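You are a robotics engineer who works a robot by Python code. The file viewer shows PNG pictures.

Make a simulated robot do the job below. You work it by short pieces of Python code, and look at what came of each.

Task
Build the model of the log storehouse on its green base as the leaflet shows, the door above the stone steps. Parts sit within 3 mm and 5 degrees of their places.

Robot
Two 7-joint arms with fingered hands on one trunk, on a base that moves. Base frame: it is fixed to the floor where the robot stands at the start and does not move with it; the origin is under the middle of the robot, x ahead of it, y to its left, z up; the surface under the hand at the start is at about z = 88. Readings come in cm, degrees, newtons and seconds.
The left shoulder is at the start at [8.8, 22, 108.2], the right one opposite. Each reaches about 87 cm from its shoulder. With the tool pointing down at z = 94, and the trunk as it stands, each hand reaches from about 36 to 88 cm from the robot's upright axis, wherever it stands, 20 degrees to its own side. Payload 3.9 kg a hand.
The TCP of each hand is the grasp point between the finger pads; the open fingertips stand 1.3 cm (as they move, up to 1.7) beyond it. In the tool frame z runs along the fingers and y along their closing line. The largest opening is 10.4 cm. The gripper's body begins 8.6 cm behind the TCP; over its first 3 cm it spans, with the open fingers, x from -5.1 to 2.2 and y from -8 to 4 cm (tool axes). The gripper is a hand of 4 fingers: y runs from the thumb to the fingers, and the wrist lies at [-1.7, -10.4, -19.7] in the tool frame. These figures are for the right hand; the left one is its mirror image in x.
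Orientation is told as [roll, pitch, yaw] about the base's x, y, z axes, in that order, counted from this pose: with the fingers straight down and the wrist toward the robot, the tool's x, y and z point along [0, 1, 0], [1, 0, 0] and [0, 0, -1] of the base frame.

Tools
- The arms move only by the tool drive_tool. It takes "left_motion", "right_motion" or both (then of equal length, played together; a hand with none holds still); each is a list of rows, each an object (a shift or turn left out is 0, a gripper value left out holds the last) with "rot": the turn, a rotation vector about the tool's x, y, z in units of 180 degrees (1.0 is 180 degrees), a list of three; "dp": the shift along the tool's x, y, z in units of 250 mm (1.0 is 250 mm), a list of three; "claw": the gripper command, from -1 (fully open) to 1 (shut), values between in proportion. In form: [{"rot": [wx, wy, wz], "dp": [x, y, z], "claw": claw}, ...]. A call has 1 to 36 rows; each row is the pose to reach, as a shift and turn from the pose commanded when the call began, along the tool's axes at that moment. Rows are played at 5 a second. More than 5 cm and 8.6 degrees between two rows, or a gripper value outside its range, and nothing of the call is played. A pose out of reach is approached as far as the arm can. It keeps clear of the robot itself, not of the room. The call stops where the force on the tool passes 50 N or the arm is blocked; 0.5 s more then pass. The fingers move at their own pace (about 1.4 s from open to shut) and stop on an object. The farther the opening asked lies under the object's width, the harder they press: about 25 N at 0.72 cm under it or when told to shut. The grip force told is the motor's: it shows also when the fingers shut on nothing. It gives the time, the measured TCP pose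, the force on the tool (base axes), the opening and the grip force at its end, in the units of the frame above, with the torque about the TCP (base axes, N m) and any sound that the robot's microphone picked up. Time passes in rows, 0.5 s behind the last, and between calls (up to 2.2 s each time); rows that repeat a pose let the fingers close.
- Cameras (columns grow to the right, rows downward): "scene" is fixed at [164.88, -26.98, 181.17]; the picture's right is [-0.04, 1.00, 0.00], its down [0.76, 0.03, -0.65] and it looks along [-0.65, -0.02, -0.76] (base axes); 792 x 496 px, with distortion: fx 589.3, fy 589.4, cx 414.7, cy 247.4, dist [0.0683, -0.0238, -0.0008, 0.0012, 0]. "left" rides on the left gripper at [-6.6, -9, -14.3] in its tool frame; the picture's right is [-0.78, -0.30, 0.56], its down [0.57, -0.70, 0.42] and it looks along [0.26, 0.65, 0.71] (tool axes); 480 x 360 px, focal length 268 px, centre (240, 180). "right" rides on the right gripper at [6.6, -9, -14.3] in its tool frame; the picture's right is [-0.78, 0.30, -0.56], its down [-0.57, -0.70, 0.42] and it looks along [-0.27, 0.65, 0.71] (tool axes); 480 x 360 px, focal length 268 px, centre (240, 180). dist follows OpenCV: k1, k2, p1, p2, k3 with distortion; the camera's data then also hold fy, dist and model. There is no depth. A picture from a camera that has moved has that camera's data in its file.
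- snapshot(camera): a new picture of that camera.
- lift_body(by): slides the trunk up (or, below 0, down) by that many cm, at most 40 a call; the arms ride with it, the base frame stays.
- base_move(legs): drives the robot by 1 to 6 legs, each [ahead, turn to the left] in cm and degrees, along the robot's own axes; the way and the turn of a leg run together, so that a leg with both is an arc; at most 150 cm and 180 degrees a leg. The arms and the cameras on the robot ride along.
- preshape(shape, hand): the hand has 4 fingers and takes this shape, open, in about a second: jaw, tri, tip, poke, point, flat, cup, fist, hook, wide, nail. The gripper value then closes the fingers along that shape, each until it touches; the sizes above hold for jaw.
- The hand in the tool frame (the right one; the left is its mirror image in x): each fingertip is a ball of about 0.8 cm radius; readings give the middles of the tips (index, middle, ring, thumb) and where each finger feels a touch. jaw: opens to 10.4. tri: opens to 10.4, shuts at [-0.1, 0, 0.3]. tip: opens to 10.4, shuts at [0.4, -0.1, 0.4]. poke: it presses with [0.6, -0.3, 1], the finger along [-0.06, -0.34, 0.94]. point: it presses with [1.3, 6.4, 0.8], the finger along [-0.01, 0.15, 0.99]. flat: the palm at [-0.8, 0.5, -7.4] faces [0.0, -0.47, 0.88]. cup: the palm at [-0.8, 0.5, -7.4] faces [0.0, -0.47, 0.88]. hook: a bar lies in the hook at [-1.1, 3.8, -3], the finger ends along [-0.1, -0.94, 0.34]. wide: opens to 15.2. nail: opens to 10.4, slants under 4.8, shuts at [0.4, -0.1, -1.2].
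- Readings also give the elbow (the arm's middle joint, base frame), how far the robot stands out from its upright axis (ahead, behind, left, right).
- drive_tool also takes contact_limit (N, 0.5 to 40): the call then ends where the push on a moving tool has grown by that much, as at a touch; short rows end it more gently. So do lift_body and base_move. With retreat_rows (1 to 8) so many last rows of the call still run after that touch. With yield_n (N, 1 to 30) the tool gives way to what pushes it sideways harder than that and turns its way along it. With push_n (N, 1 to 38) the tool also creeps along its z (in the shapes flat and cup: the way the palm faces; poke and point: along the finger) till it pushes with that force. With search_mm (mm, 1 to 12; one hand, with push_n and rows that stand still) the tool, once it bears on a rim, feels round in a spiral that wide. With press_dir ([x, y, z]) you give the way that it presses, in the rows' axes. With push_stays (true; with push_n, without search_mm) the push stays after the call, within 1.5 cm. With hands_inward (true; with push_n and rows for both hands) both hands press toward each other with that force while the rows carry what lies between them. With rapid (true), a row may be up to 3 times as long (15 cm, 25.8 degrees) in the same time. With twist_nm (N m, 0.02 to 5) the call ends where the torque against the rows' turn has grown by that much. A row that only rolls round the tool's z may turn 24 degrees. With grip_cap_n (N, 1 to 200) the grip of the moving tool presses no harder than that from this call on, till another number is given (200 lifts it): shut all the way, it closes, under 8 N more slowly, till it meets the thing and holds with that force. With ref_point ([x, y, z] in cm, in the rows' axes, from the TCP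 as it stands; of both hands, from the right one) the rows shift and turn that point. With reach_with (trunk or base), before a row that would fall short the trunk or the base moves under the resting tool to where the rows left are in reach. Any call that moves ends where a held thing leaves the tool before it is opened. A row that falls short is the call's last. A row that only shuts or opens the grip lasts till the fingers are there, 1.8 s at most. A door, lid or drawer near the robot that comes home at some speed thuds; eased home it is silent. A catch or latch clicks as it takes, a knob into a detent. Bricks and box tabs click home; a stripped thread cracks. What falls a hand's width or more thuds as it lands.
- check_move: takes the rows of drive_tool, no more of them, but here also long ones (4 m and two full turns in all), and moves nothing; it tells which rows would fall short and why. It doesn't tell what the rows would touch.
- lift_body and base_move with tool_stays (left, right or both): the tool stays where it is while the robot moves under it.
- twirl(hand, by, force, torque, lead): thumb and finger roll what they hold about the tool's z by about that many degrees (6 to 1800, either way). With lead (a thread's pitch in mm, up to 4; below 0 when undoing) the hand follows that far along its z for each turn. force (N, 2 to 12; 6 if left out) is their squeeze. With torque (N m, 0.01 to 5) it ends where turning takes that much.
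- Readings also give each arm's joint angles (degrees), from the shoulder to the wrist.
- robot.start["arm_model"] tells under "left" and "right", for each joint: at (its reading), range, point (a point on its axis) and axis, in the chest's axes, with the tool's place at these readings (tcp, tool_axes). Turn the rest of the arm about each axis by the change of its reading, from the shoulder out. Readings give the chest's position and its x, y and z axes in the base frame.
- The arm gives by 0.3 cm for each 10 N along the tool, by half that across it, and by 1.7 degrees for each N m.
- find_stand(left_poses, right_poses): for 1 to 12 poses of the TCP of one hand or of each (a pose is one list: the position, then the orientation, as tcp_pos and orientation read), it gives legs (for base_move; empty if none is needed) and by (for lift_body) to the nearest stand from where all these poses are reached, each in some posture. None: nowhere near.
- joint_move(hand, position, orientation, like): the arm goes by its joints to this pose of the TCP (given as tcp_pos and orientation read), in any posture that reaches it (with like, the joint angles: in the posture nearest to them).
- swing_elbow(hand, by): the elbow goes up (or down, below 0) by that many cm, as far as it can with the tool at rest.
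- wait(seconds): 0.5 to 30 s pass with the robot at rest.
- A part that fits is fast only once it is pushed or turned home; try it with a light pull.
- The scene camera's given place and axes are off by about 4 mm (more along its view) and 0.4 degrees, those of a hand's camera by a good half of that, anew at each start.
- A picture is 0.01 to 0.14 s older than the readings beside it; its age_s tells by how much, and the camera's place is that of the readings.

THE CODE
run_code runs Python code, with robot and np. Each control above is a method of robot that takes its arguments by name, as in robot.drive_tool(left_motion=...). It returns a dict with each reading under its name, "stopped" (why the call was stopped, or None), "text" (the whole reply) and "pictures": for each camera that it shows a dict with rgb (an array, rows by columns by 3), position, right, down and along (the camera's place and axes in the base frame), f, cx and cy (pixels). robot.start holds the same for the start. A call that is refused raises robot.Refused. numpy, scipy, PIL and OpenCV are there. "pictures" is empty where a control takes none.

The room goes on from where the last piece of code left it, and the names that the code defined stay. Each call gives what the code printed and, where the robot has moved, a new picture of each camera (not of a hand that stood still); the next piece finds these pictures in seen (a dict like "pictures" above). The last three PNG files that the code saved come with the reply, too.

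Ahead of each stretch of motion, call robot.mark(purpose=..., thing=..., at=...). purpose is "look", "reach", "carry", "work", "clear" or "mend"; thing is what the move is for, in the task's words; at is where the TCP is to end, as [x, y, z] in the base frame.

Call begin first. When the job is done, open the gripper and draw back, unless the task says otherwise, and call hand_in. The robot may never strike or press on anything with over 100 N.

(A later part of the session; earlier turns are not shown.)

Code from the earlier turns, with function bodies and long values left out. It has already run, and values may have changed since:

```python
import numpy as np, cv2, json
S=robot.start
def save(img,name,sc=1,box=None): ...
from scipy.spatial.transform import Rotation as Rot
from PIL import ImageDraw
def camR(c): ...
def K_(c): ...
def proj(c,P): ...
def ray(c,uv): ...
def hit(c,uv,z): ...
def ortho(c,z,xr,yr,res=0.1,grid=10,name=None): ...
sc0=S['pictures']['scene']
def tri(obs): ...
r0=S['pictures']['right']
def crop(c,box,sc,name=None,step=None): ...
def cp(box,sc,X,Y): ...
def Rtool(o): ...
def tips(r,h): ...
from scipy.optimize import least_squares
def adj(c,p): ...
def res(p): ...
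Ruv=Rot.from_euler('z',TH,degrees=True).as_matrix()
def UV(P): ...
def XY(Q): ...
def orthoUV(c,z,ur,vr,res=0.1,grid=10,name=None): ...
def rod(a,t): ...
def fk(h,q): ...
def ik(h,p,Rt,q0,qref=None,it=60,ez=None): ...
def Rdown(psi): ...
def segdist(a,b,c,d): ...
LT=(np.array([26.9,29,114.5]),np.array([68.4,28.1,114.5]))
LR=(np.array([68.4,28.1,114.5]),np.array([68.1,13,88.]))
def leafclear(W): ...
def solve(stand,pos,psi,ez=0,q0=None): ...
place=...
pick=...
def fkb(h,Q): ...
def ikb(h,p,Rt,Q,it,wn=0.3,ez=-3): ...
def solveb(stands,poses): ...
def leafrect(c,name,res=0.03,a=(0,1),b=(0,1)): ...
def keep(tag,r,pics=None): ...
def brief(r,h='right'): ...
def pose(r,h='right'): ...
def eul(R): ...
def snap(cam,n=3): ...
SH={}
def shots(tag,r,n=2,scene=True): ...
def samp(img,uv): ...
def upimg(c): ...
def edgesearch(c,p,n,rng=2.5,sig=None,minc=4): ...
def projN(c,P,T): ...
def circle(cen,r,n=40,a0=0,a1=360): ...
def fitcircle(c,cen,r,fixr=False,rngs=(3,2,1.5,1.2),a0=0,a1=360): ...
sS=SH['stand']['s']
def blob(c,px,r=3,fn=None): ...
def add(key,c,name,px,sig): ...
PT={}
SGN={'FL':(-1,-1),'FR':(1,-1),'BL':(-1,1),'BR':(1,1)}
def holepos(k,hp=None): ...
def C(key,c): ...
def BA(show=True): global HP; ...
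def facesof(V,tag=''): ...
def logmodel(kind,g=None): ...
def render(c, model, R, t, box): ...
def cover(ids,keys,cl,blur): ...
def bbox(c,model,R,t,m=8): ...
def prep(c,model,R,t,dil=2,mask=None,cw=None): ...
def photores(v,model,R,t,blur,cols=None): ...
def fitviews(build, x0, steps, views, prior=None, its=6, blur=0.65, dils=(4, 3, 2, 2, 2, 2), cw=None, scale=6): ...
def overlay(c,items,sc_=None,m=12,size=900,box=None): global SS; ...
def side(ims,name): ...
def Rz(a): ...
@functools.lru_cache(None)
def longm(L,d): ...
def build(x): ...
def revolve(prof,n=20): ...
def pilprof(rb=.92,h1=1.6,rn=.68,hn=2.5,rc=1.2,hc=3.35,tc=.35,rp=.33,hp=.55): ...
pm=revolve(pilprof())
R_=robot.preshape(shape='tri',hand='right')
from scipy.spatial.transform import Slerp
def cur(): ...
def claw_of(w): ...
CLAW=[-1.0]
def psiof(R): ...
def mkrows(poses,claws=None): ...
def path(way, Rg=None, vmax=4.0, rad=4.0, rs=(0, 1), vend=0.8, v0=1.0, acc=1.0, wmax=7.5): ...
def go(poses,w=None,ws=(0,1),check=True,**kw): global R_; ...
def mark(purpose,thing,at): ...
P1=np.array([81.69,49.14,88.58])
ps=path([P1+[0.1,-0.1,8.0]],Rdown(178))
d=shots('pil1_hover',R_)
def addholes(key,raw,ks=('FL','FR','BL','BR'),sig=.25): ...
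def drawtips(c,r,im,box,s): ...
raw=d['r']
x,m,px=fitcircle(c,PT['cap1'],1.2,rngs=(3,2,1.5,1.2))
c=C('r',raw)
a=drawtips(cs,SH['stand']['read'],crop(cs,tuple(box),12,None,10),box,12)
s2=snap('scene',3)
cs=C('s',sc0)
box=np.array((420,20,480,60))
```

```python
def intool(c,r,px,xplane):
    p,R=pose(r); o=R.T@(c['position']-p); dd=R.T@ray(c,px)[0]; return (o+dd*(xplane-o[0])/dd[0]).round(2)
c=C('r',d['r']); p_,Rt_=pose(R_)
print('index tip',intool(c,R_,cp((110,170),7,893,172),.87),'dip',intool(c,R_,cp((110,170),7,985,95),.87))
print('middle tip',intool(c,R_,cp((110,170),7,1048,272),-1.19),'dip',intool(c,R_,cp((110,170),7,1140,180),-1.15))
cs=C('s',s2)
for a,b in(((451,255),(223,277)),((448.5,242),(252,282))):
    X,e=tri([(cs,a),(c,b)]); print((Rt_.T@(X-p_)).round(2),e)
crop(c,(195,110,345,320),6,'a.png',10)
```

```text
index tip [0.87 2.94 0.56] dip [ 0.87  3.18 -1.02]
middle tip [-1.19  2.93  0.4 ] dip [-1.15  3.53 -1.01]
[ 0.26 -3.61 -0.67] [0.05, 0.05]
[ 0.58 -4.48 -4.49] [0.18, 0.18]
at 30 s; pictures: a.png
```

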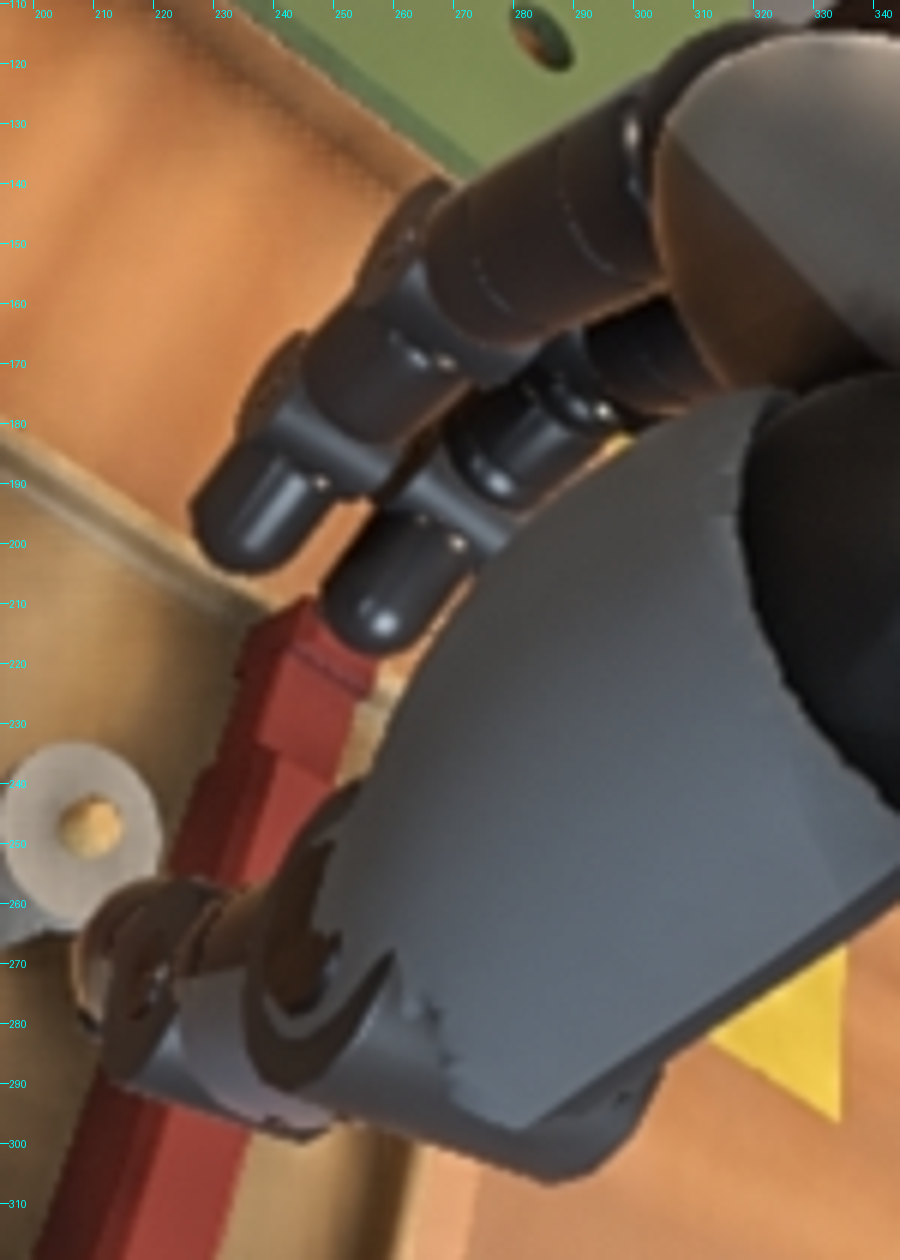

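```python
ck=robot.check_move(right_motion=[{'dp':[0,0,0]}]); T_=np.array(ck['right fingertips at the last pose, as now bent (base frame)']); print(((T_-p_)@Rt_).round(2))
X,e=tri([(cs,(453.5,259)),(c,(219.5,269))]); print((Rt_.T@(X-p_)).round(2),e)
print(d['r']['position'],p_+Rt_@[6.6,-9,-14.3], Rt_.T@(r0['position']-p_)*0, pose(S)[1].T@(r0['position']-pose(S)[0]),Rt_.T@(d['r']['position']-p_))
```

```text
[[ 0.77  2.53  0.23]
 [-1.21  2.65  0.22]
 [-3.13 -0.93 -5.57]
 [-0.09 -2.78  0.15]]
[ 0.06 -2.87  0.78] [0.21, 0.21]
[ 95.1  -30.25 110.97] [ 95.04375919 -30.14423999 110.90987852] [ 0.  0. -0.] [  6.72491308  -8.99       -14.26828455] [  6.63642055  -9.11449216 -14.35939605]
at 30 s; pictures: scene
```

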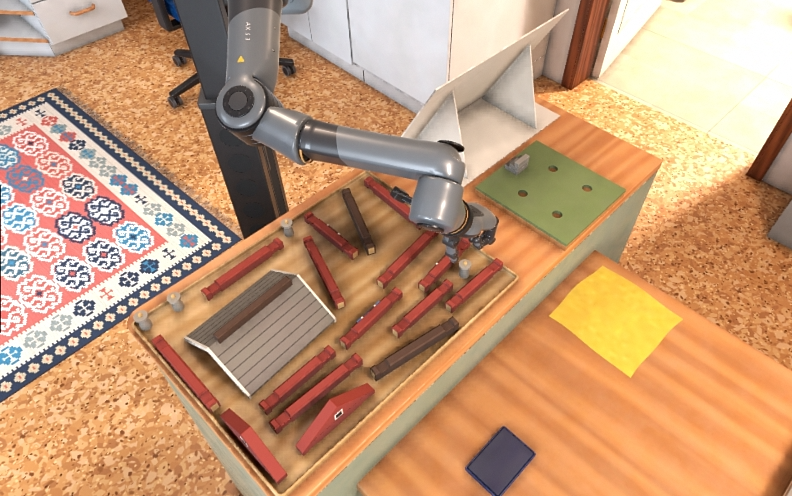

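```python
def hold(n=1):
    p,R=cur(); return [(p,R)]*n
P1=np.array([81.66,49.12,88.57]); Rg=Rdown(178)
g=P1+[0,0,2.3]-Rg@[-0.1,0.12,0]
go(path([g],Rg,vmax=1.6,vend=.5),contact_limit=4)
d=shots('pil1_down',R_)
```

```text
t 32.6 stop None | uv [81.86 49.09 90.95] ori [0.0, 0.0, 135.4] psi 178.0 F [0.4, 0.8, -0.4] w 3.92 gf 0.0 
   q [-11.7, 54.1, 19.0, 75.4, 90.0, -71.7, -71.6] elbow [ 99.  16. 118.] base [38.39, -64.92, 97.4] chest [38.64, -65.11, 134.45]
   tips [[0.89, 2.74, 0.36], [-1.05, 2.81, 0.39], [-2.94, -0.68, -5.46], [-0.04, -2.87, 0.32]] {} torque [0.0, -0.02, 0.01]
at 33 s; pictures: scene, right
```

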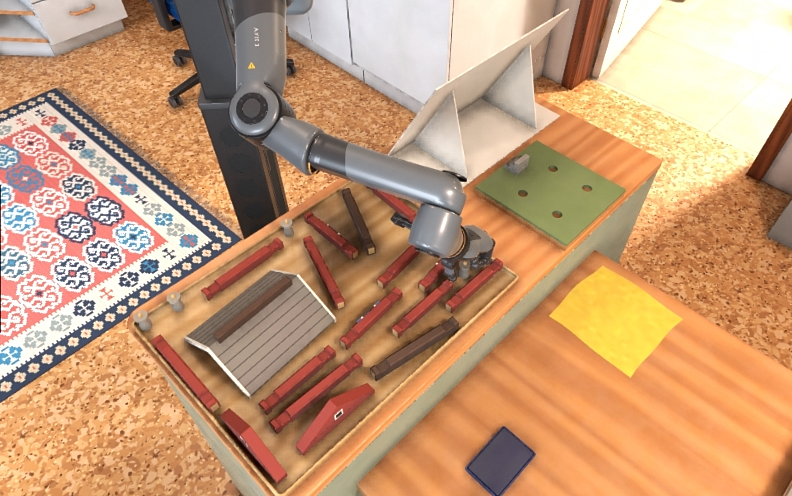

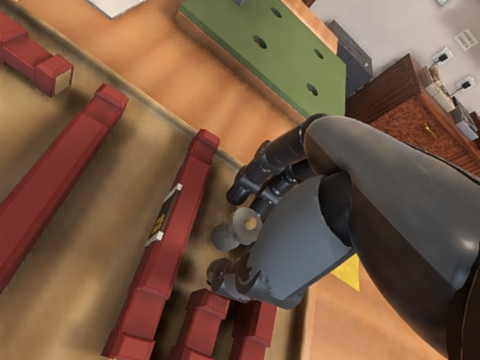

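```python
def shut(cap=6,n=1):
    global R_
    R_=robot.drive_tool(right_motion=[{'claw':1.0}]*n,grip_cap_n=cap); CLAW[0]=1.0; brief(R_)
    print('   tips',R_['right_fingertips'],{k:v for k,v in R_.items() if any(s in k for s in('sound','touch','heard','feel'))})
shut(6)
d=shots('pil1_grip',R_)
c=C('r',d['r']); box=np.array((180,170,310,300))
side([drawtips(c,R_,overlay(c,[(pm,np.eye(3),P1)],7,box=tuple(box)),box,7)],'a.png')
```

```text
t 34.3 stop None | uv [81.86 49.09 90.97] ori [0.0, 0.0, 135.4] psi 178.0 F [0.0, -0.4, -0.2] w 1.0 gf 5.8 
   q [-11.7, 54.1, 19.0, 75.5, 90.0, -71.7, -71.6] elbow [ 99.  16. 118.] base [38.39, -64.92, 97.4] chest [38.64, -65.11, 134.45]
   tips [[0.78, 1.06, 0.41], [-1.12, 0.9, 0.35], [-3.0, -0.77, -5.54], [-0.03, -1.51, 0.26]] {'right_touch': [[0.56, 0.68, 0.21], [-0.68, 0.52, 0.37], None, [-0.03, -0.95, 0.13]]}
at 34 s; pictures: scene, right, a.png
```

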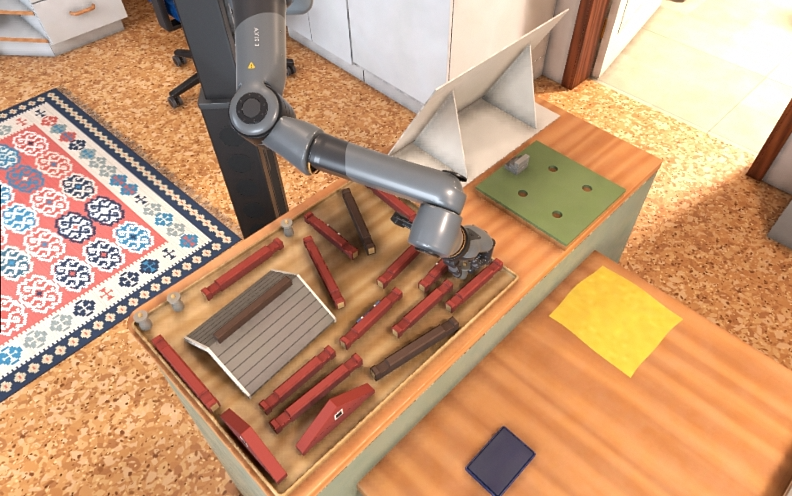

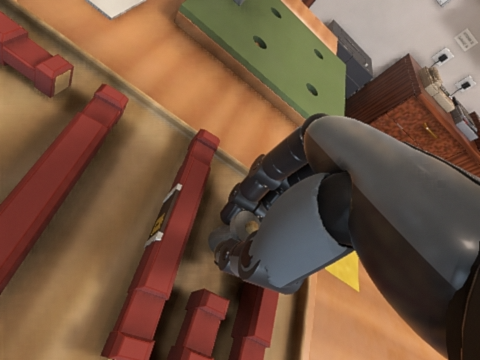

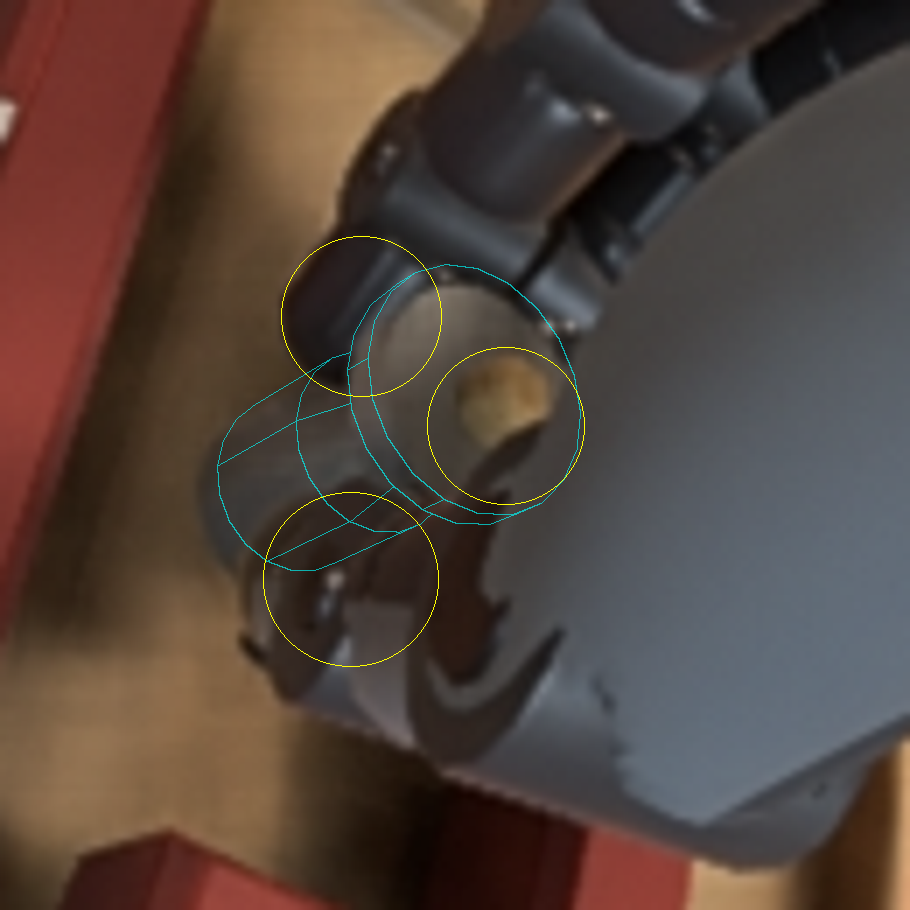

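```python
def chest(r): return UV(r['chest position']),Ruv.T@np.array(r['chest axes']).T
def predict(poses,r=None,q=None):
    r=r or R_; o,Rb=chest(r); q=np.array(r['right_joint angles']) if q is None else q; out=[]
    for p,R in poses:
        q,e,P=ik('right',Rb.T@(p-o),Rb.T@R,q,it=15); out.append((q.copy(),e,P@Rb.T+o))
    return out
def armpts(r):
    o,Rb=chest(r); x,R,P,A=fk('right',r['right_joint angles']); return P@Rb.T+o
ra=SH['stand']['read']; rb=SH['pil1_hover']['read']
pa,Ra=UV(pose(ra)[0]),Ruv.T@pose(ra)[1]; pb,Rb_=UV(pose(rb)[0]),Ruv.T@pose(rb)[1]
sl=Slerp([0,1],Rot.from_matrix([Ra,Rb_])); pr=predict([(pa+(pb-pa)*t,sl(t).as_matrix()) for t in np.linspace(.1,1,10)],ra)
print(pr[-1][0].round(0),pr[-1][2][3].round(0),rb['right_joint angles'],UV(rb['right_elbow']).round(0))
for k in SGN:
    h=holepos(k); ps=path([cur()[0]+[0,0,7],h+[0,0,7.5],h+[0,0,2]],Rdown(178)); pr=predict(ps)
    print(k,pr[-1][0].round(0),pr[-1][2][3].round(0),'clear',round(min(leafclear(a[2]) for a in pr),1))
```

```text
[-16.  58.  24.  83.  92. -75. -65.] [101.  16. 120.] [-15.4, 56.7, 24.3, 83.1, 91.0, -75.7, -65.5] [100.  16. 120.]
FL [ 23.  42. -17.  78.  64. -59. -32.] [ 82.  22. 115.] clear 5.0
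FR [  6.  49.  -6.  90.  71. -60. -38.] [ 91.  20. 116.] clear 11.3
BL [ 44.  37. -17.  39.  74. -60. -56.] [ 73.  25. 121.] clear 5.6
BR [ 24.  47.  -8.  61.  77. -64. -55.] [ 84.  24. 118.] clear 11.8
at 34 s; pictures: none, as the robot has not moved
```

```python
def swing_pred(q,p,R,z,r=None):
    o,Rb=chest(r or R_)
    for zz in np.linspace(fk('right',q)[2][3,2],z-o[2],8):
        q,e,P=ik('right',Rb.T@(p-o),Rb.T@R,q,it=25,ez=zz)
    q,e,P=ik('right',Rb.T@(p-o),Rb.T@R,q); return q,P@Rb.T+o
def line(pa,psia,pb,psib,n=14): return [(np.array(pa)+(np.array(pb)-np.array(pa))*t,Rdown(psia+(psib-psia)*t)) for t in np.linspace(0,1,n+1)[1:]]
p0,R0=cur(); pl=p0+[0,0,7]; q=predict(line(p0,178,pl,178,4))[-1][0]
for z in (126,130,134):
    q1,W1=swing_pred(q,pl,R0,z); print('elbow',W1[3].round(0),q1.round(0))
    for k,(p,psi) in {**{k:(holepos(k)+[0,0,2],178) for k in('FL','BL')},**place}.items():
        p=np.array(p,float); pr=predict(line(pl,178,p+[0,0,5],psi)+line(p+[0,0,5],psi,p,psi,3),q=q1)
        print('   ',k,pr[-1][0].round(0),'err %.1f'%max(a[1] for a in pr),pr[-1][2][3].round(0),'clear',round(min(leafclear(a[2]) for a in pr),1))
```

```text
elbow [103.  18. 126.] [-23.  71.  17.  84. 108. -65. -66.]
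    FL [ 26.  50. -29.  79.  73. -51. -29.] err 0.0 [ 84.  24. 119.] clear 6.6
    BL [ 45.  41. -27.  40.  83. -57. -55.] err 0.0 [ 74.  26. 122.] clear 6.7
    longL [ 34.  49. -27.  67.  80. -57. -39.] err 0.0 [ 81.  26. 120.] clear 8.3
    longR [ 16.  61. -17.  81.  87. -57. -44.] err 0.0 [ 90.  24. 121.] clear 14.4
    front [  50.   41.  -35.   47.   88. -106. -123.] err 0.0 [ 73.  26. 123.] clear 7.8
    back [ 31.  46. -32.  71.  19. -69.  74.] err 0.0 [ 81.  24. 118.] clear 5.4
    pilBL [ 33.  47. -32.  65.  58. -45.  -1.] err 0.0 [ 80.  25. 119.] clear 6.8
    roof [ 30.  70. -18.  88.  91. -68. -28.] err 0.0 [ 89.  27. 128.] clear 19.6
elbow [103.  19. 130.] [-25.  80.  10.  82. 120. -58. -70.]
    FL [ 29.  55. -37.  79.  78. -46. -27.] err 0.0 [ 84.  25. 121.] clear 7.6
    BL [ 46.  43. -33.  41.  89. -55. -54.] err 0.0 [ 74.  26. 122.] clear 7.3
    longL [ 36.  53. -34.  68.  85. -53. -39.] err 0.0 [ 81.  26. 122.] clear 9.3
    longR [ 19.  66. -25.  81.  94. -52. -44.] err 0.0 [ 91.  25. 123.] clear 15.2
    front [  51.   42.  -38.   47.   92. -105. -123.] err 0.0 [ 73.  26. 124.] clear 8.2
    back [ 33.  51. -39.  72.  25. -67.  78.] err 0.0 [ 81.  25. 120.] clear 6.7
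    pilBL [ 36.  51. -40.  66.  63. -41.   2.] err 0.0 [ 81.  26. 121.] clear 8.0
    roof [ 33.  74. -24.  89.  95. -64. -28.] err 0.0 [ 89.  28. 130.] clear 20.6
elbow [102.  21. 134.] [-24.  90.   0.  81. 134. -52. -77.]
    FL [ 32.  58. -43.  80.  83. -43. -26.] err 0.0 [ 84.  26. 122.] clear 8.3
    BL [ 47.  45. -39.  41.  94. -53. -54.] err 0.0 [ 75.  26. 123.] clear 7.9
    longL [ 38.  56. -40.  68.  90. -50. -38.] err 0.0 [ 82.  27. 123.] clear 10.1
    longR [ 22.  70. -32.  81.  99. -48. -44.] err 0.0 [ 91.  26. 125.] clear 15.7
    front [  52.   43.  -41.   47.   94. -104. -123.] err 0.0 [ 73.  26. 124.] clear 8.7
    back [ 35.  53. -44.  73.  28. -66.  81.] err 0.0 [ 82.  26. 121.] clear 7.5
    pilBL [ 38.  55. -48.  66.  67. -37.   5.] err 0.0 [ 81.  27. 123.] clear 8.9
    roof [ 35.  76. -28.  89.  98. -62. -29.] err 0.0 [ 89.  28. 131.] clear 21.2
at 34 s; pictures: none, as the robot has not moved
```

```python
ph=holepos('BR')+[0,0,6]; qh=predict(line(pl,178,ph,178),q=q)[-1][0]
for z in (128,132,136):
    q1,W1=swing_pred(qh,ph,Rdown(178),z); print('elbow',W1[3].round(0),q1.round(0))
    for k,(p,psi) in {**{k:(holepos(k)+[0,0,2],178) for k in('FL','BL')},**place,**pick}.items():
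        if k in('roof','gab1b','gab2b','long2b','pilBL'): continue
        p=np.array(p,float); pr=predict(line(ph,178,p+[0,0,7],psi)+line(p+[0,0,7],psi,p,psi,3),q=q1)
        print('   ',k,pr[-1][0].round(0),'err %.1f'%max(a[1] for a in pr),pr[-1][2][3].round(0),'clear',round(min(leafclear(a[2]) for a in pr),1))
```

```text
elbow [ 87.  28. 128.] [ 36.  71. -47.  68. 112. -48. -52.]
    FL [ 40.  64. -58.  80.  92. -35. -26.] err 0.0 [ 84.  28. 126.] clear 9.8
    BL [ 51.  48. -50.  40. 104. -50. -55.] err 0.0 [ 75.  27. 125.] clear 9.1
    longL [ 45.  61. -54.  68. 100. -44. -39.] err 0.0 [ 81.  28. 126.] clear 11.8
    longR [ 31.  76. -48.  81. 111. -41. -47.] err 0.0 [ 90.  27. 129.] clear 16.5
    front [  55.   46.  -53.   46.  104. -100. -124.] err 0.0 [ 73.  27. 126.] clear 10.2
    back [ 43.  61. -62.  75.  37. -61.  89.] err 0.0 [ 82.  28. 125.] clear 10.1
    pil1 [ -1.  90. -33.  72. 148. -48. -90.] err 0.0 [ 99.  23. 133.] clear 18.4
    pil2 [  74.  144. -144.  115.  161.  -38. -136.] err 9.1 [107.   8. 145.] clear 17.0
    pil3 [  84.  144. -144.  101.  161.  -19. -101.] err 47.6 [107.   8. 143.] clear 19.3
    pil4 [  87.  144. -144.   88.  161.  -26.  -98.] err 47.4 [107.   8. 142.] clear 19.6
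    sill1 [  87.  140. -144.  123.  161.   -9. -104.] err 10.3 [107.  10. 142.] clear 15.6
    sill2 [-41.  79.  -7.  82.  31. -23.  88.] err 0.6 [106.  16. 131.] clear 19.1
    door1 [  23.   75.  -46.   63.  108.  -95. -151.] err 0.0 [ 92.  26. 127.] clear 18.2
    door3 [   5.   80.  -37.   53.  108.  -95. -169.] err 1.0 [ 97.  24. 128.] clear 18.8
    door2 [  86.  137. -144.  111.  161.  -33. -124.] err 10.4 [106.  11. 143.] clear 18.1
    long1 [  85.  121. -144.  126.  160.   -8. -102.] err 1.7 [102.  18. 143.] clear 13.0
    long2 [-51.  32.  41.  78.  22. -66.  94.] err 1.8 [107.  -3. 120.] clear 19.5
    long3 [ 123.  144. -144.   68.  112.  -20.  -21.] err 27.0 [106.  12. 134.] clear 19.6
    long4 [-35. 107. -79. 123. 126.  64.   4.] err 0.2 [102.  20. 140.] clear 17.6
    gab1 [-29.  84. -18.  43. 151. -24. -38.] err 23.1 [104.  18. 131.] clear 19.7
    gab2 [-10.  67.  -5.  20.  55. -54.  87.] err 0.5 [ 99.  19. 123.] clear 19.9
elbow [ 86.  29. 132.] [ 51.  75. -71.  66. 130. -42. -58.]
    FL [ 58.  68. -85.  80. 111. -24. -30.] err 0.0 [ 81.  29. 131.] clear 11.8
    BL [ 58.  50. -70.  38. 123. -45. -60.] err 0.0 [ 74.  28. 127.] clear 10.7
    longL [ 58.  64. -77.  67. 119. -36. -45.] err 0.0 [ 80.  29. 131.] clear 13.9
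    longR [ 49.  81. -74.  80. 128. -34. -55.] err 0.0 [ 88.  29. 133.] clear 17.2
    front [  61.   49.  -69.   45.  117.  -95. -126.] err 0.0 [ 72.  28. 128.] clear 12.0
    back [ 65.  66. -98.  77.  49. -51. 103.] err 0.0 [ 80.  30. 132.] clear 13.4
    pil1 [ 16.  94. -58.  71. 160. -47. -98.] err 2.2 [ 97.  25. 135.] clear 19.3
    pil2 [  74.  144. -144.  115.  161.  -38. -136.] err 9.1 [107.   8. 145.] clear 17.0
    pil3 [  84.  144. -144.  101.  161.  -19. -101.] err 47.6 [107.   8. 143.] clear 19.3
    pil4 [  87.  144. -144.   88.  161.  -26.  -98.] err 47.4 [107.   8. 142.] clear 20.0
    sill1 [  87.  140. -144.  123.  161.   -9. -104.] err 10.3 [107.  10. 142.] clear 15.6
    sill2 [-41.  79.  -7.  82.  31. -23.  88.] err 0.9 [106.  16. 131.] clear 19.8
    door1 [  35.   78.  -68.   62.  119.  -89. -154.] err 0.0 [ 90.  27. 130.] clear 19.1
    door3 [  11.   82.  -51.   52.  116.  -91. -169.] err 1.7 [ 96.  24. 129.] clear 19.7
    door2 [  86.  137. -144.  111.  161.  -33. -124.] err 10.4 [106.  11. 143.] clear 18.1
    long1 [  85.  121. -144.  126.  160.   -8. -102.] err 1.7 [102.  18. 143.] clear 13.0
    long2 [-51.  32.  41.  78.  22. -66.  94.] err 2.1 [107.  -3. 120.] clear 19.9
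    long3 [ 123.  144. -144.   68.  112.  -20.  -21.] err 27.0 [106.  12. 134.] clear 20.2
    long4 [  -7.  106. -109.  122.  125.   65.    5.] err 0.3 [101.  20. 140.] clear 17.6
    gab1 [-29.  84. -18.  43. 151. -24. -38.] err 24.6 [104.  19. 131.] clear 20.4
    gab2 [-10.  67.  -5.  20.  55. -54.  87.] err 0.1 [ 99.  19. 123.] clear 20.4
elbow [ 82.  30. 136.] [  71.   73. -104.   61.  158.  -38.  -73.]
    FL [  79.   63. -114.   74.  152.  -19.  -56.] err 0.0 [ 76.  29. 136.] clear 13.1
    BL [ 67.  47. -97.  30. 154. -44. -70.] err 0.0 [ 71.  27. 129.] clear 11.8
    longL [  76.   61. -108.   61.  153.  -31.  -62.] err 0.0 [ 75.  29. 135.] clear 15.7
    longR [  73.   78. -108.   75.  157.  -31.  -72.] err 0.0 [ 84.  29. 138.] clear 17.7
    front [  72.   48.  -95.   41.  138.  -90. -132.] err 0.0 [ 70.  28. 131.] clear 13.7
    back [  31.   14.   32.   70.  161.   69. -156.] err 82.3 [ 72.  17. 112.] clear 1.1
    pil1 [ 18.  94. -60.  70. 161. -47. -98.] err 3.6 [ 97.  25. 135.] clear 19.8
    pil2 [  74.  144. -144.  115.  161.  -38. -136.] err 9.1 [107.   8. 145.] clear 17.0
    pil3 [  -1.   88. -139.   96.  120.   81.   31.] err 1.3 [102.  20. 132.] clear 19.3
    pil4 [  87.  144. -144.   88.  161.  -26.  -98.] err 47.4 [107.   8. 142.] clear 20.0
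    sill1 [  87.  141. -144.  124.  155.   -8.  -98.] err 10.5 [107.   9. 142.] clear 15.6
    sill2 [-19.  99. -53.  74. -20.  -6. 165.] err 95.6 [101.  21. 136.] clear 20.1
    door1 [  54.   78. -100.   60.  136.  -82. -160.] err 0.0 [ 87.  29. 133.] clear 19.7
    door3 [  19.   84.  -66.   52.  124.  -88. -169.] err 2.7 [ 95.  25. 130.] clear 20.2
    door2 [  86.  137. -144.  111.  161.  -33. -124.] err 10.4 [106.  11. 143.] clear 18.1
    long1 [  99.  120. -144.  122.  158.   -9. -101.] err 17.6 [101.  19. 142.] clear 12.8
    long2 [-63. 130. -24.  94. 161.   4.  83.] err 96.8 [ 91.  24. 146.] clear 19.9
    long3 [ 123.  144. -144.   68.  112.  -20.  -21.] err 27.0 [106.  12. 134.] clear 20.5
    long4 [  11.  105. -137.  103.  -68.  -65.  169.] err 105.9 [101.  21. 139.] clear 11.1
    gab1 [ 147.  144. -144.   51.   89.  -35.  -21.] err 24.4 [103.  16. 131.] clear 20.7
    gab2 [ 137.  144. -122.  109.  161.   94.  -86.] err 108.4 [105.  15. 133.] clear 16.9
at 34 s; pictures: none, as the robot has not moved
```

```python
def caps(q,o,Rb):
    x,R,P,A=fk('right',q); F=P[4]+A[4]*((P[5]-P[4])@A[4]); G=P[5]-(F-P[5])*0.3
    cs=[(P[1],P[3],5.3),(P[3],P[4],5.0),(P[4],F,4.0),(F,G,4.7),(P[5],x+R@[-1.3,-4,-11],5.0),(x+R@[6.6,-9,-14.3],x+R@[2,-8,-15],2.5)]
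    return [(Rb@a+o,Rb@b+o,r) for a,b,r in cs]
LS=(np.array([60.3,31.3,88.]),np.array([60.3,26.5,111.]))
def clear(q,o=None,Rb=None):
    if o is None: o,Rb=chest(R_)
    return min(segdist(a,b,*L)-r for a,b,r in caps(q,o,Rb) for L in(LT,LR,LS))
cs=C('s',SH['pil1_grip']['s']); box=np.array((200,0,520,300)); im=crop(cs,tuple(box),3.5); dr=ImageDraw.Draw(im)
for a,b,r in caps(R_['right_joint angles'],*chest(R_)):
    for t in np.linspace(0,1,4):
        P=XY(a+(b-a)*t); p=(proj(cs,P)+.5-box[:2])*3.5; rr=r*cs['f']/((P-cs['position'])@cs['along'])*3.5
        dr.ellipse([p[0]-rr,p[1]-rr,p[0]+rr,p[1]+rr],outline=(0,255,255))
im.save('a.png')
for z in (None,124,128,131):
    q1=qh if z is None else swing_pred(qh,ph,Rdown(178),z)[0]; s=''
    for k,(p,psi) in {**{k:(holepos(k)+[0,0,2],178) for k in('FL','BL','BR')},**place}.items():
        p=np.array(p,float); pr=predict(line(ph,178,p+[0,0,7],psi)+line(p+[0,0,7],psi,p,psi,3),q=q1)
        s+=' %s %.1f'%(k,min(clear(a[0]) for a in pr))
    print(z,s)
```

```text
None  FL -0.3 BL 0.1 BR 6.5 longL 0.5 longR 7.1 front 2.7 back -3.0 pilBL -1.1 roof 8.1
124  FL 2.5 BL 2.5 BR 9.4 longL 4.5 longR 9.7 front 3.9 back 1.4 pilBL 2.7 roof 11.9
128  FL 4.8 BL 4.4 BR 11.1 longL 7.2 longR 11.1 front 5.5 back 4.5 pilBL 5.5 roof 13.7
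131  FL 6.3 BL 6.0 BR 12.2 longL 9.3 longR 11.6 front 7.0 back 6.3 pilBL 7.7 roof 14.7
at 34 s; pictures: a.png
```

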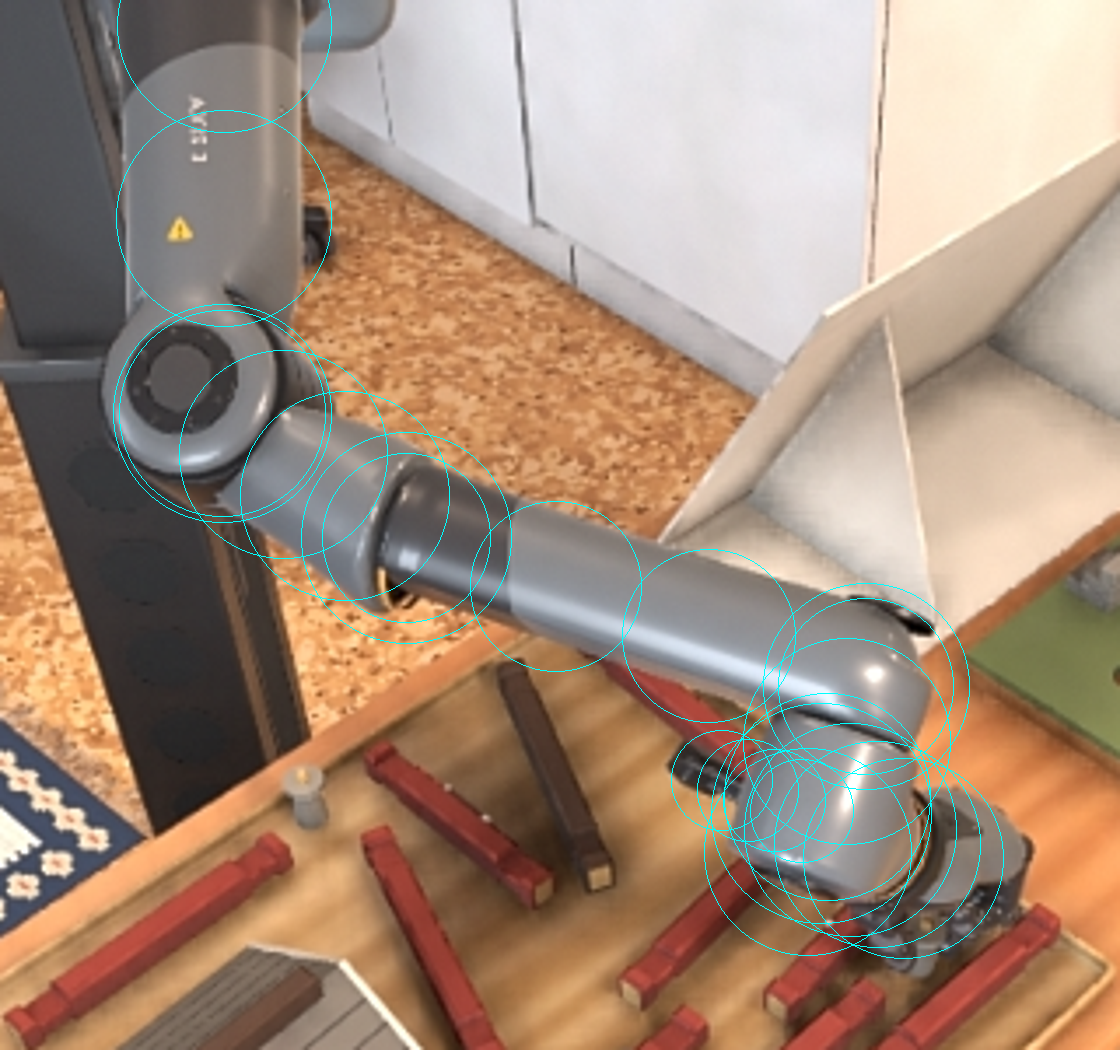

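```python
def safe(ps,minc=1.5):
    pr=predict(ps); cl=min(clear(a[0]) for a in pr); e=max(a[1] for a in pr)
    print('pred q',pr[-1][0].round(0),'err %.1f clear %.1f'%(e,cl),'rows',len(ps),'max dq',np.abs(np.diff([R_['right_joint angles']]+[a[0] for a in pr],axis=0)).max().round(0))
    if cl<minc or e>0.5: raise RuntimeError('unsafe path')
    return ps
h=holepos('BR'); p0,R0=cur()
mark('carry','first pillar',h+[0,0,1.8])
go(safe(path([p0+[0,0,6],h+[0.1,0,6.5],h+[0.1,0,3.8]],Rdown(178),rad=3.5)))
d=shots('pil1_over',R_)
c=C('r',d['r']); box=np.array((170,170,300,300))
side([crop(c,tuple(box),7,None,10),crop(C('s',d['s']),(535,175,595,235),11,None,10)],'a.png')
```

```text
pred q [ 23.  49.  -7.  64.  77. -66. -52.] err 0.0 clear 7.1 rows 11 max dq 6.0
t 37.0 stop None | uv [57.14 53.37 94.12] ori [-0.3, -0.2, 135.5] psi 178.1 F [0.1, 0.1, 0.1] w 0.89 gf 6.0 
   q [23.3, 47.8, -5.1, 64.3, 75.7, -66.6, -52.9] elbow [ 84.  24. 118.] base [38.39, -64.92, 97.4] chest [38.65, -65.13, 134.45]
   tips [[0.78, 1.06, 0.41], [-1.12, 0.9, 0.35], [-3.05, -0.42, -6.44], [-0.08, -1.49, 0.24]] {'right_touch': [[0.55, 0.74, 0.17], [-0.71, 0.51, 0.42], None, [0.02, -0.94, 0.25]]} torque [-0.02, 0.02, -0.01]
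at 37 s; pictures: scene, right, a.png
```

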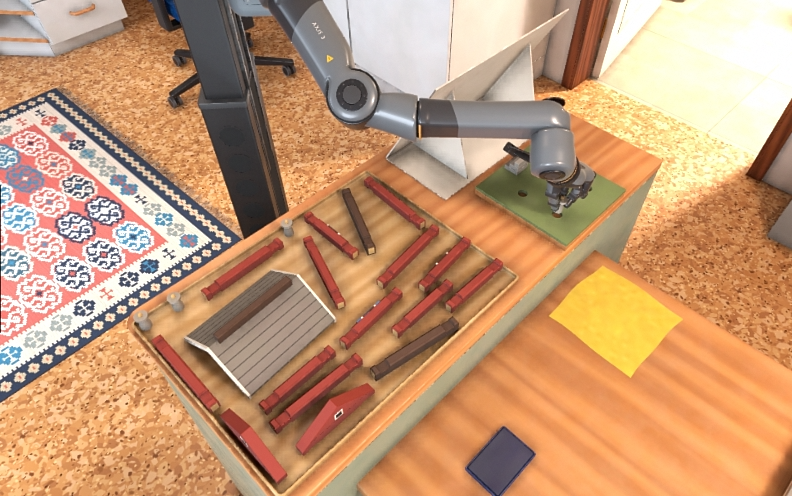

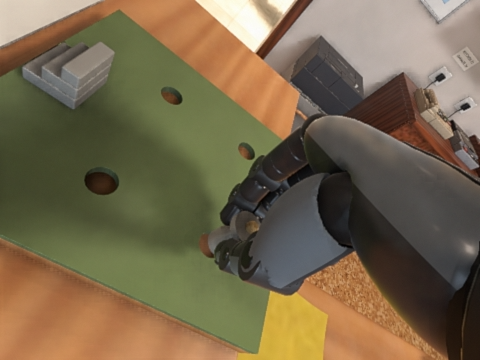

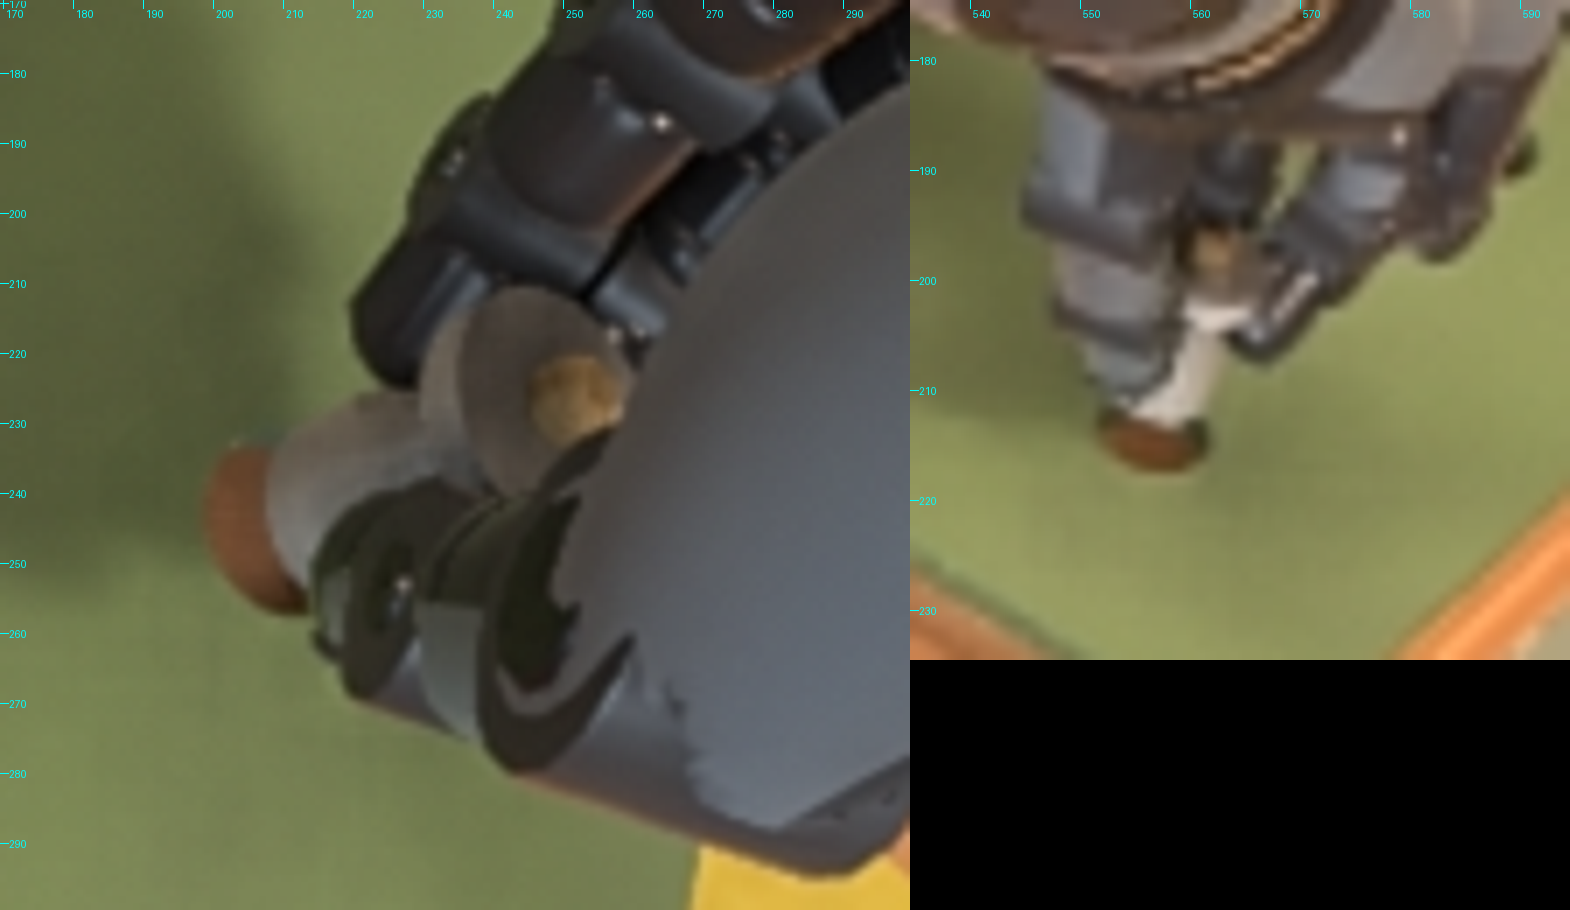

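```python
addholes('r',d['r'],('FL','FR')); BA()
c=C('r',d['r']); cs=C('s',d['s'])
def axisR(tx,ty): return Rot.from_rotvec(np.radians([-ty,tx,0])).as_matrix()   # top leans by tx toward +u, ty toward +v
def circdist(c,cen,Rm,r,pxs):
    a=np.linspace(0,2*np.pi,181); P=cen+r*(np.cos(a)[:,None]*Rm[:,0]+np.sin(a)[:,None]*Rm[:,1]); p=proj(c,XY(P)); out=[]
    for q in pxs:
        i=np.linalg.norm(p[:-1]-q,axis=1).argmin(); t=p[i+1]-p[i-1 if i else -2]; t/=np.linalg.norm(t); out.append(t[0]*(q-p[i])[1]-t[1]*(q-p[i])[0])
    return np.array(out)
def fitpillar(obs,x0,prior=None):
    def f(x):
        Rm=axisR(x[3],x[4]); r=[]
        for c,hh,rad,pxs in obs:
            cen=x[:3]+(hh-2.0)*Rm[:,2]
            r.append((proj(c,XY(cen))-pxs[0]) if rad==0 else circdist(c,cen,Rm,rad,np.array(pxs)))
        r.append((x[:3]-x0[:3])/.25); return np.concatenate(r)
    o=least_squares(f,x0,diff_step=1e-4,x_scale=[.1,.1,.1,2,2]); return o.x,o.fun
B7=lambda L:[cp((170,170),7,*p) for p in L]; B11=lambda L:[cp((535,175),11,p[0]-910,p[1]) for p in L]
obs=[(c,3.32,1.2,B7([(520,285),(480,300),(458,360),(465,430),(505,490),(580,303),(620,350)])),(c,0.0,.97,B7([(266,490),(275,445),(275,530),(300,570)])),(c,3.75,0,B7([(578,398)])),
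     (cs,3.75,0,B11([(1217,255)])),(cs,0,.97,B11([(1170,425),(1140,420),(1195,418)]))]
p0,R0=cur(); x,f=fitpillar(obs,np.r_[p0+R0@[-.05,-.08,.33],1.,1.]); print(x.round(2),f.round(1))
pm=revolve(pilprof(rb=.97,hc=3.32,tc=.45)); Rm=axisR(x[3],x[4]); it=(pm,Rm,x[:3]-2*Rm[:,2])
side([overlay(c,[it],7,box=(170,170,300,300)),overlay(cs,[it],11,box=(535,175,595,235))],'a.png'); print('bottom',it[2],'hole',holepos('BR'))
```

```text
FL [46.21 44.34  1.03] 0.05
FR [57.13 44.35  1.03] 0.09
cost 9.2 n 68
s [ 0.3   0.09  0.53  0.33 -0.24 -0.12] +- [0.32 0.31 0.28 0.15 0.15 0.11]
r [-0.03  0.01 -0.11  0.24  0.03 -0.23] +- [0.1  0.11 0.16 0.11 0.12 0.15]
l [-0.   -0.03 -0.1  -0.06  0.05 -0.09] +- [0.14 0.17 0.15 0.17 0.18 0.16]
house [5.156e+01 4.879e+01 9.028e+01 5.000e-02] +- [0.14 0.08 0.12 0.13]
outliers []
[57.2  53.4  93.63 -3.03  5.37] [-0.2  0.2 -0.3 -0.1 -0.9  0.1 -0.2 -0.1 -0.1 -0.2 -0.1  1.3 -0.8 -0.1
 -0.2 -0.2 -0.1 -0.2 -0.1 -0.1 -0.6]
bottom [57.30279152 53.21589612 91.64282786] hole [57.05796962 53.29486954 90.28106713]
at 37 s; pictures: a.png
```

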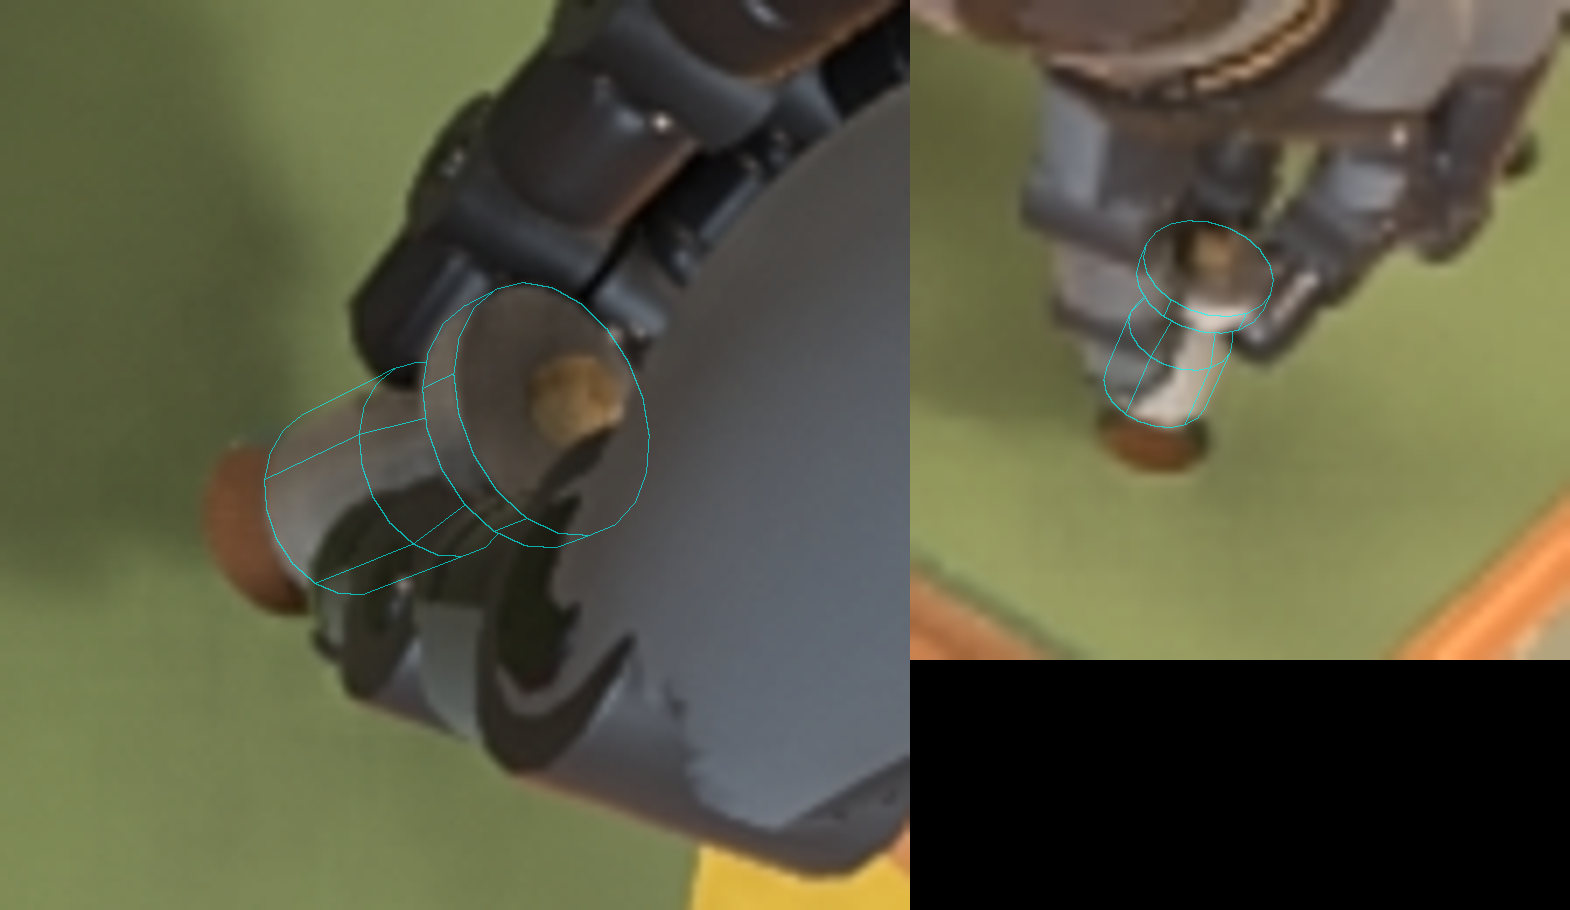

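```python
def tool_for(Rpart,tpart,Rdes,tdes):
    p0,R0=cur(); D=Rdes@Rpart.T
    return tdes+D@(p0-tpart),D@R0
h=holepos('BR'); pg,Rg=tool_for(Rm,it[2],np.eye(3),h+[0,0,.3])
go(path([pg],Rg,vmax=.6,v0=.4,vend=.3,wmax=2.5),contact_limit=3); print('aim',pg.round(2))
d=shots('pil1_over2',R_); c=C('r',d['r']); cs=C('s',d['s'])
p1,R1=cur(); it2=(pm,R1@R0.T@Rm,p1+R1@R0.T@(it[2]-p0)); print(it2[2].round(2),h.round(2))
side([overlay(c,[it2],7,box=(170,170,300,300)),overlay(cs,[it2],11,box=(535,175,595,235))],'a.png')
side([crop(c,(190,200,260,270),12,None,10),crop(cs,(540,190,580,230),18,None,10)],'b.png')
```

```text
t 38.1 stop None | uv [57.18 53.25 93.  ] ori [-5.7, -3.5, 135.6] psi 178.2 F [-0.2, 2.2, -0.4] w 0.89 gf 6.1 
   q [17.6, 46.8, -3.2, 70.1, 74.4, -60.2, -54.7] elbow [ 86.  22. 117.] base [38.39, -64.92, 97.4] chest [38.63, -65.1, 134.45]
   tips [[0.78, 1.06, 0.41], [-1.12, 0.9, 0.35], [-3.05, -0.42, -6.44], [-0.08, -1.49, 0.24]] {'right_touch': [[0.48, 0.64, 0.21], [-0.58, 0.46, 0.38], None, [-0.01, -0.94, 0.14]]} torque [-0.03, 0.01, -0.01]
aim [57.02 53.21 93.07]
[57.21 53.33 90.51] [57.06 53.29 90.28]
at 38 s; pictures: scene, right, a.png, b.png
```

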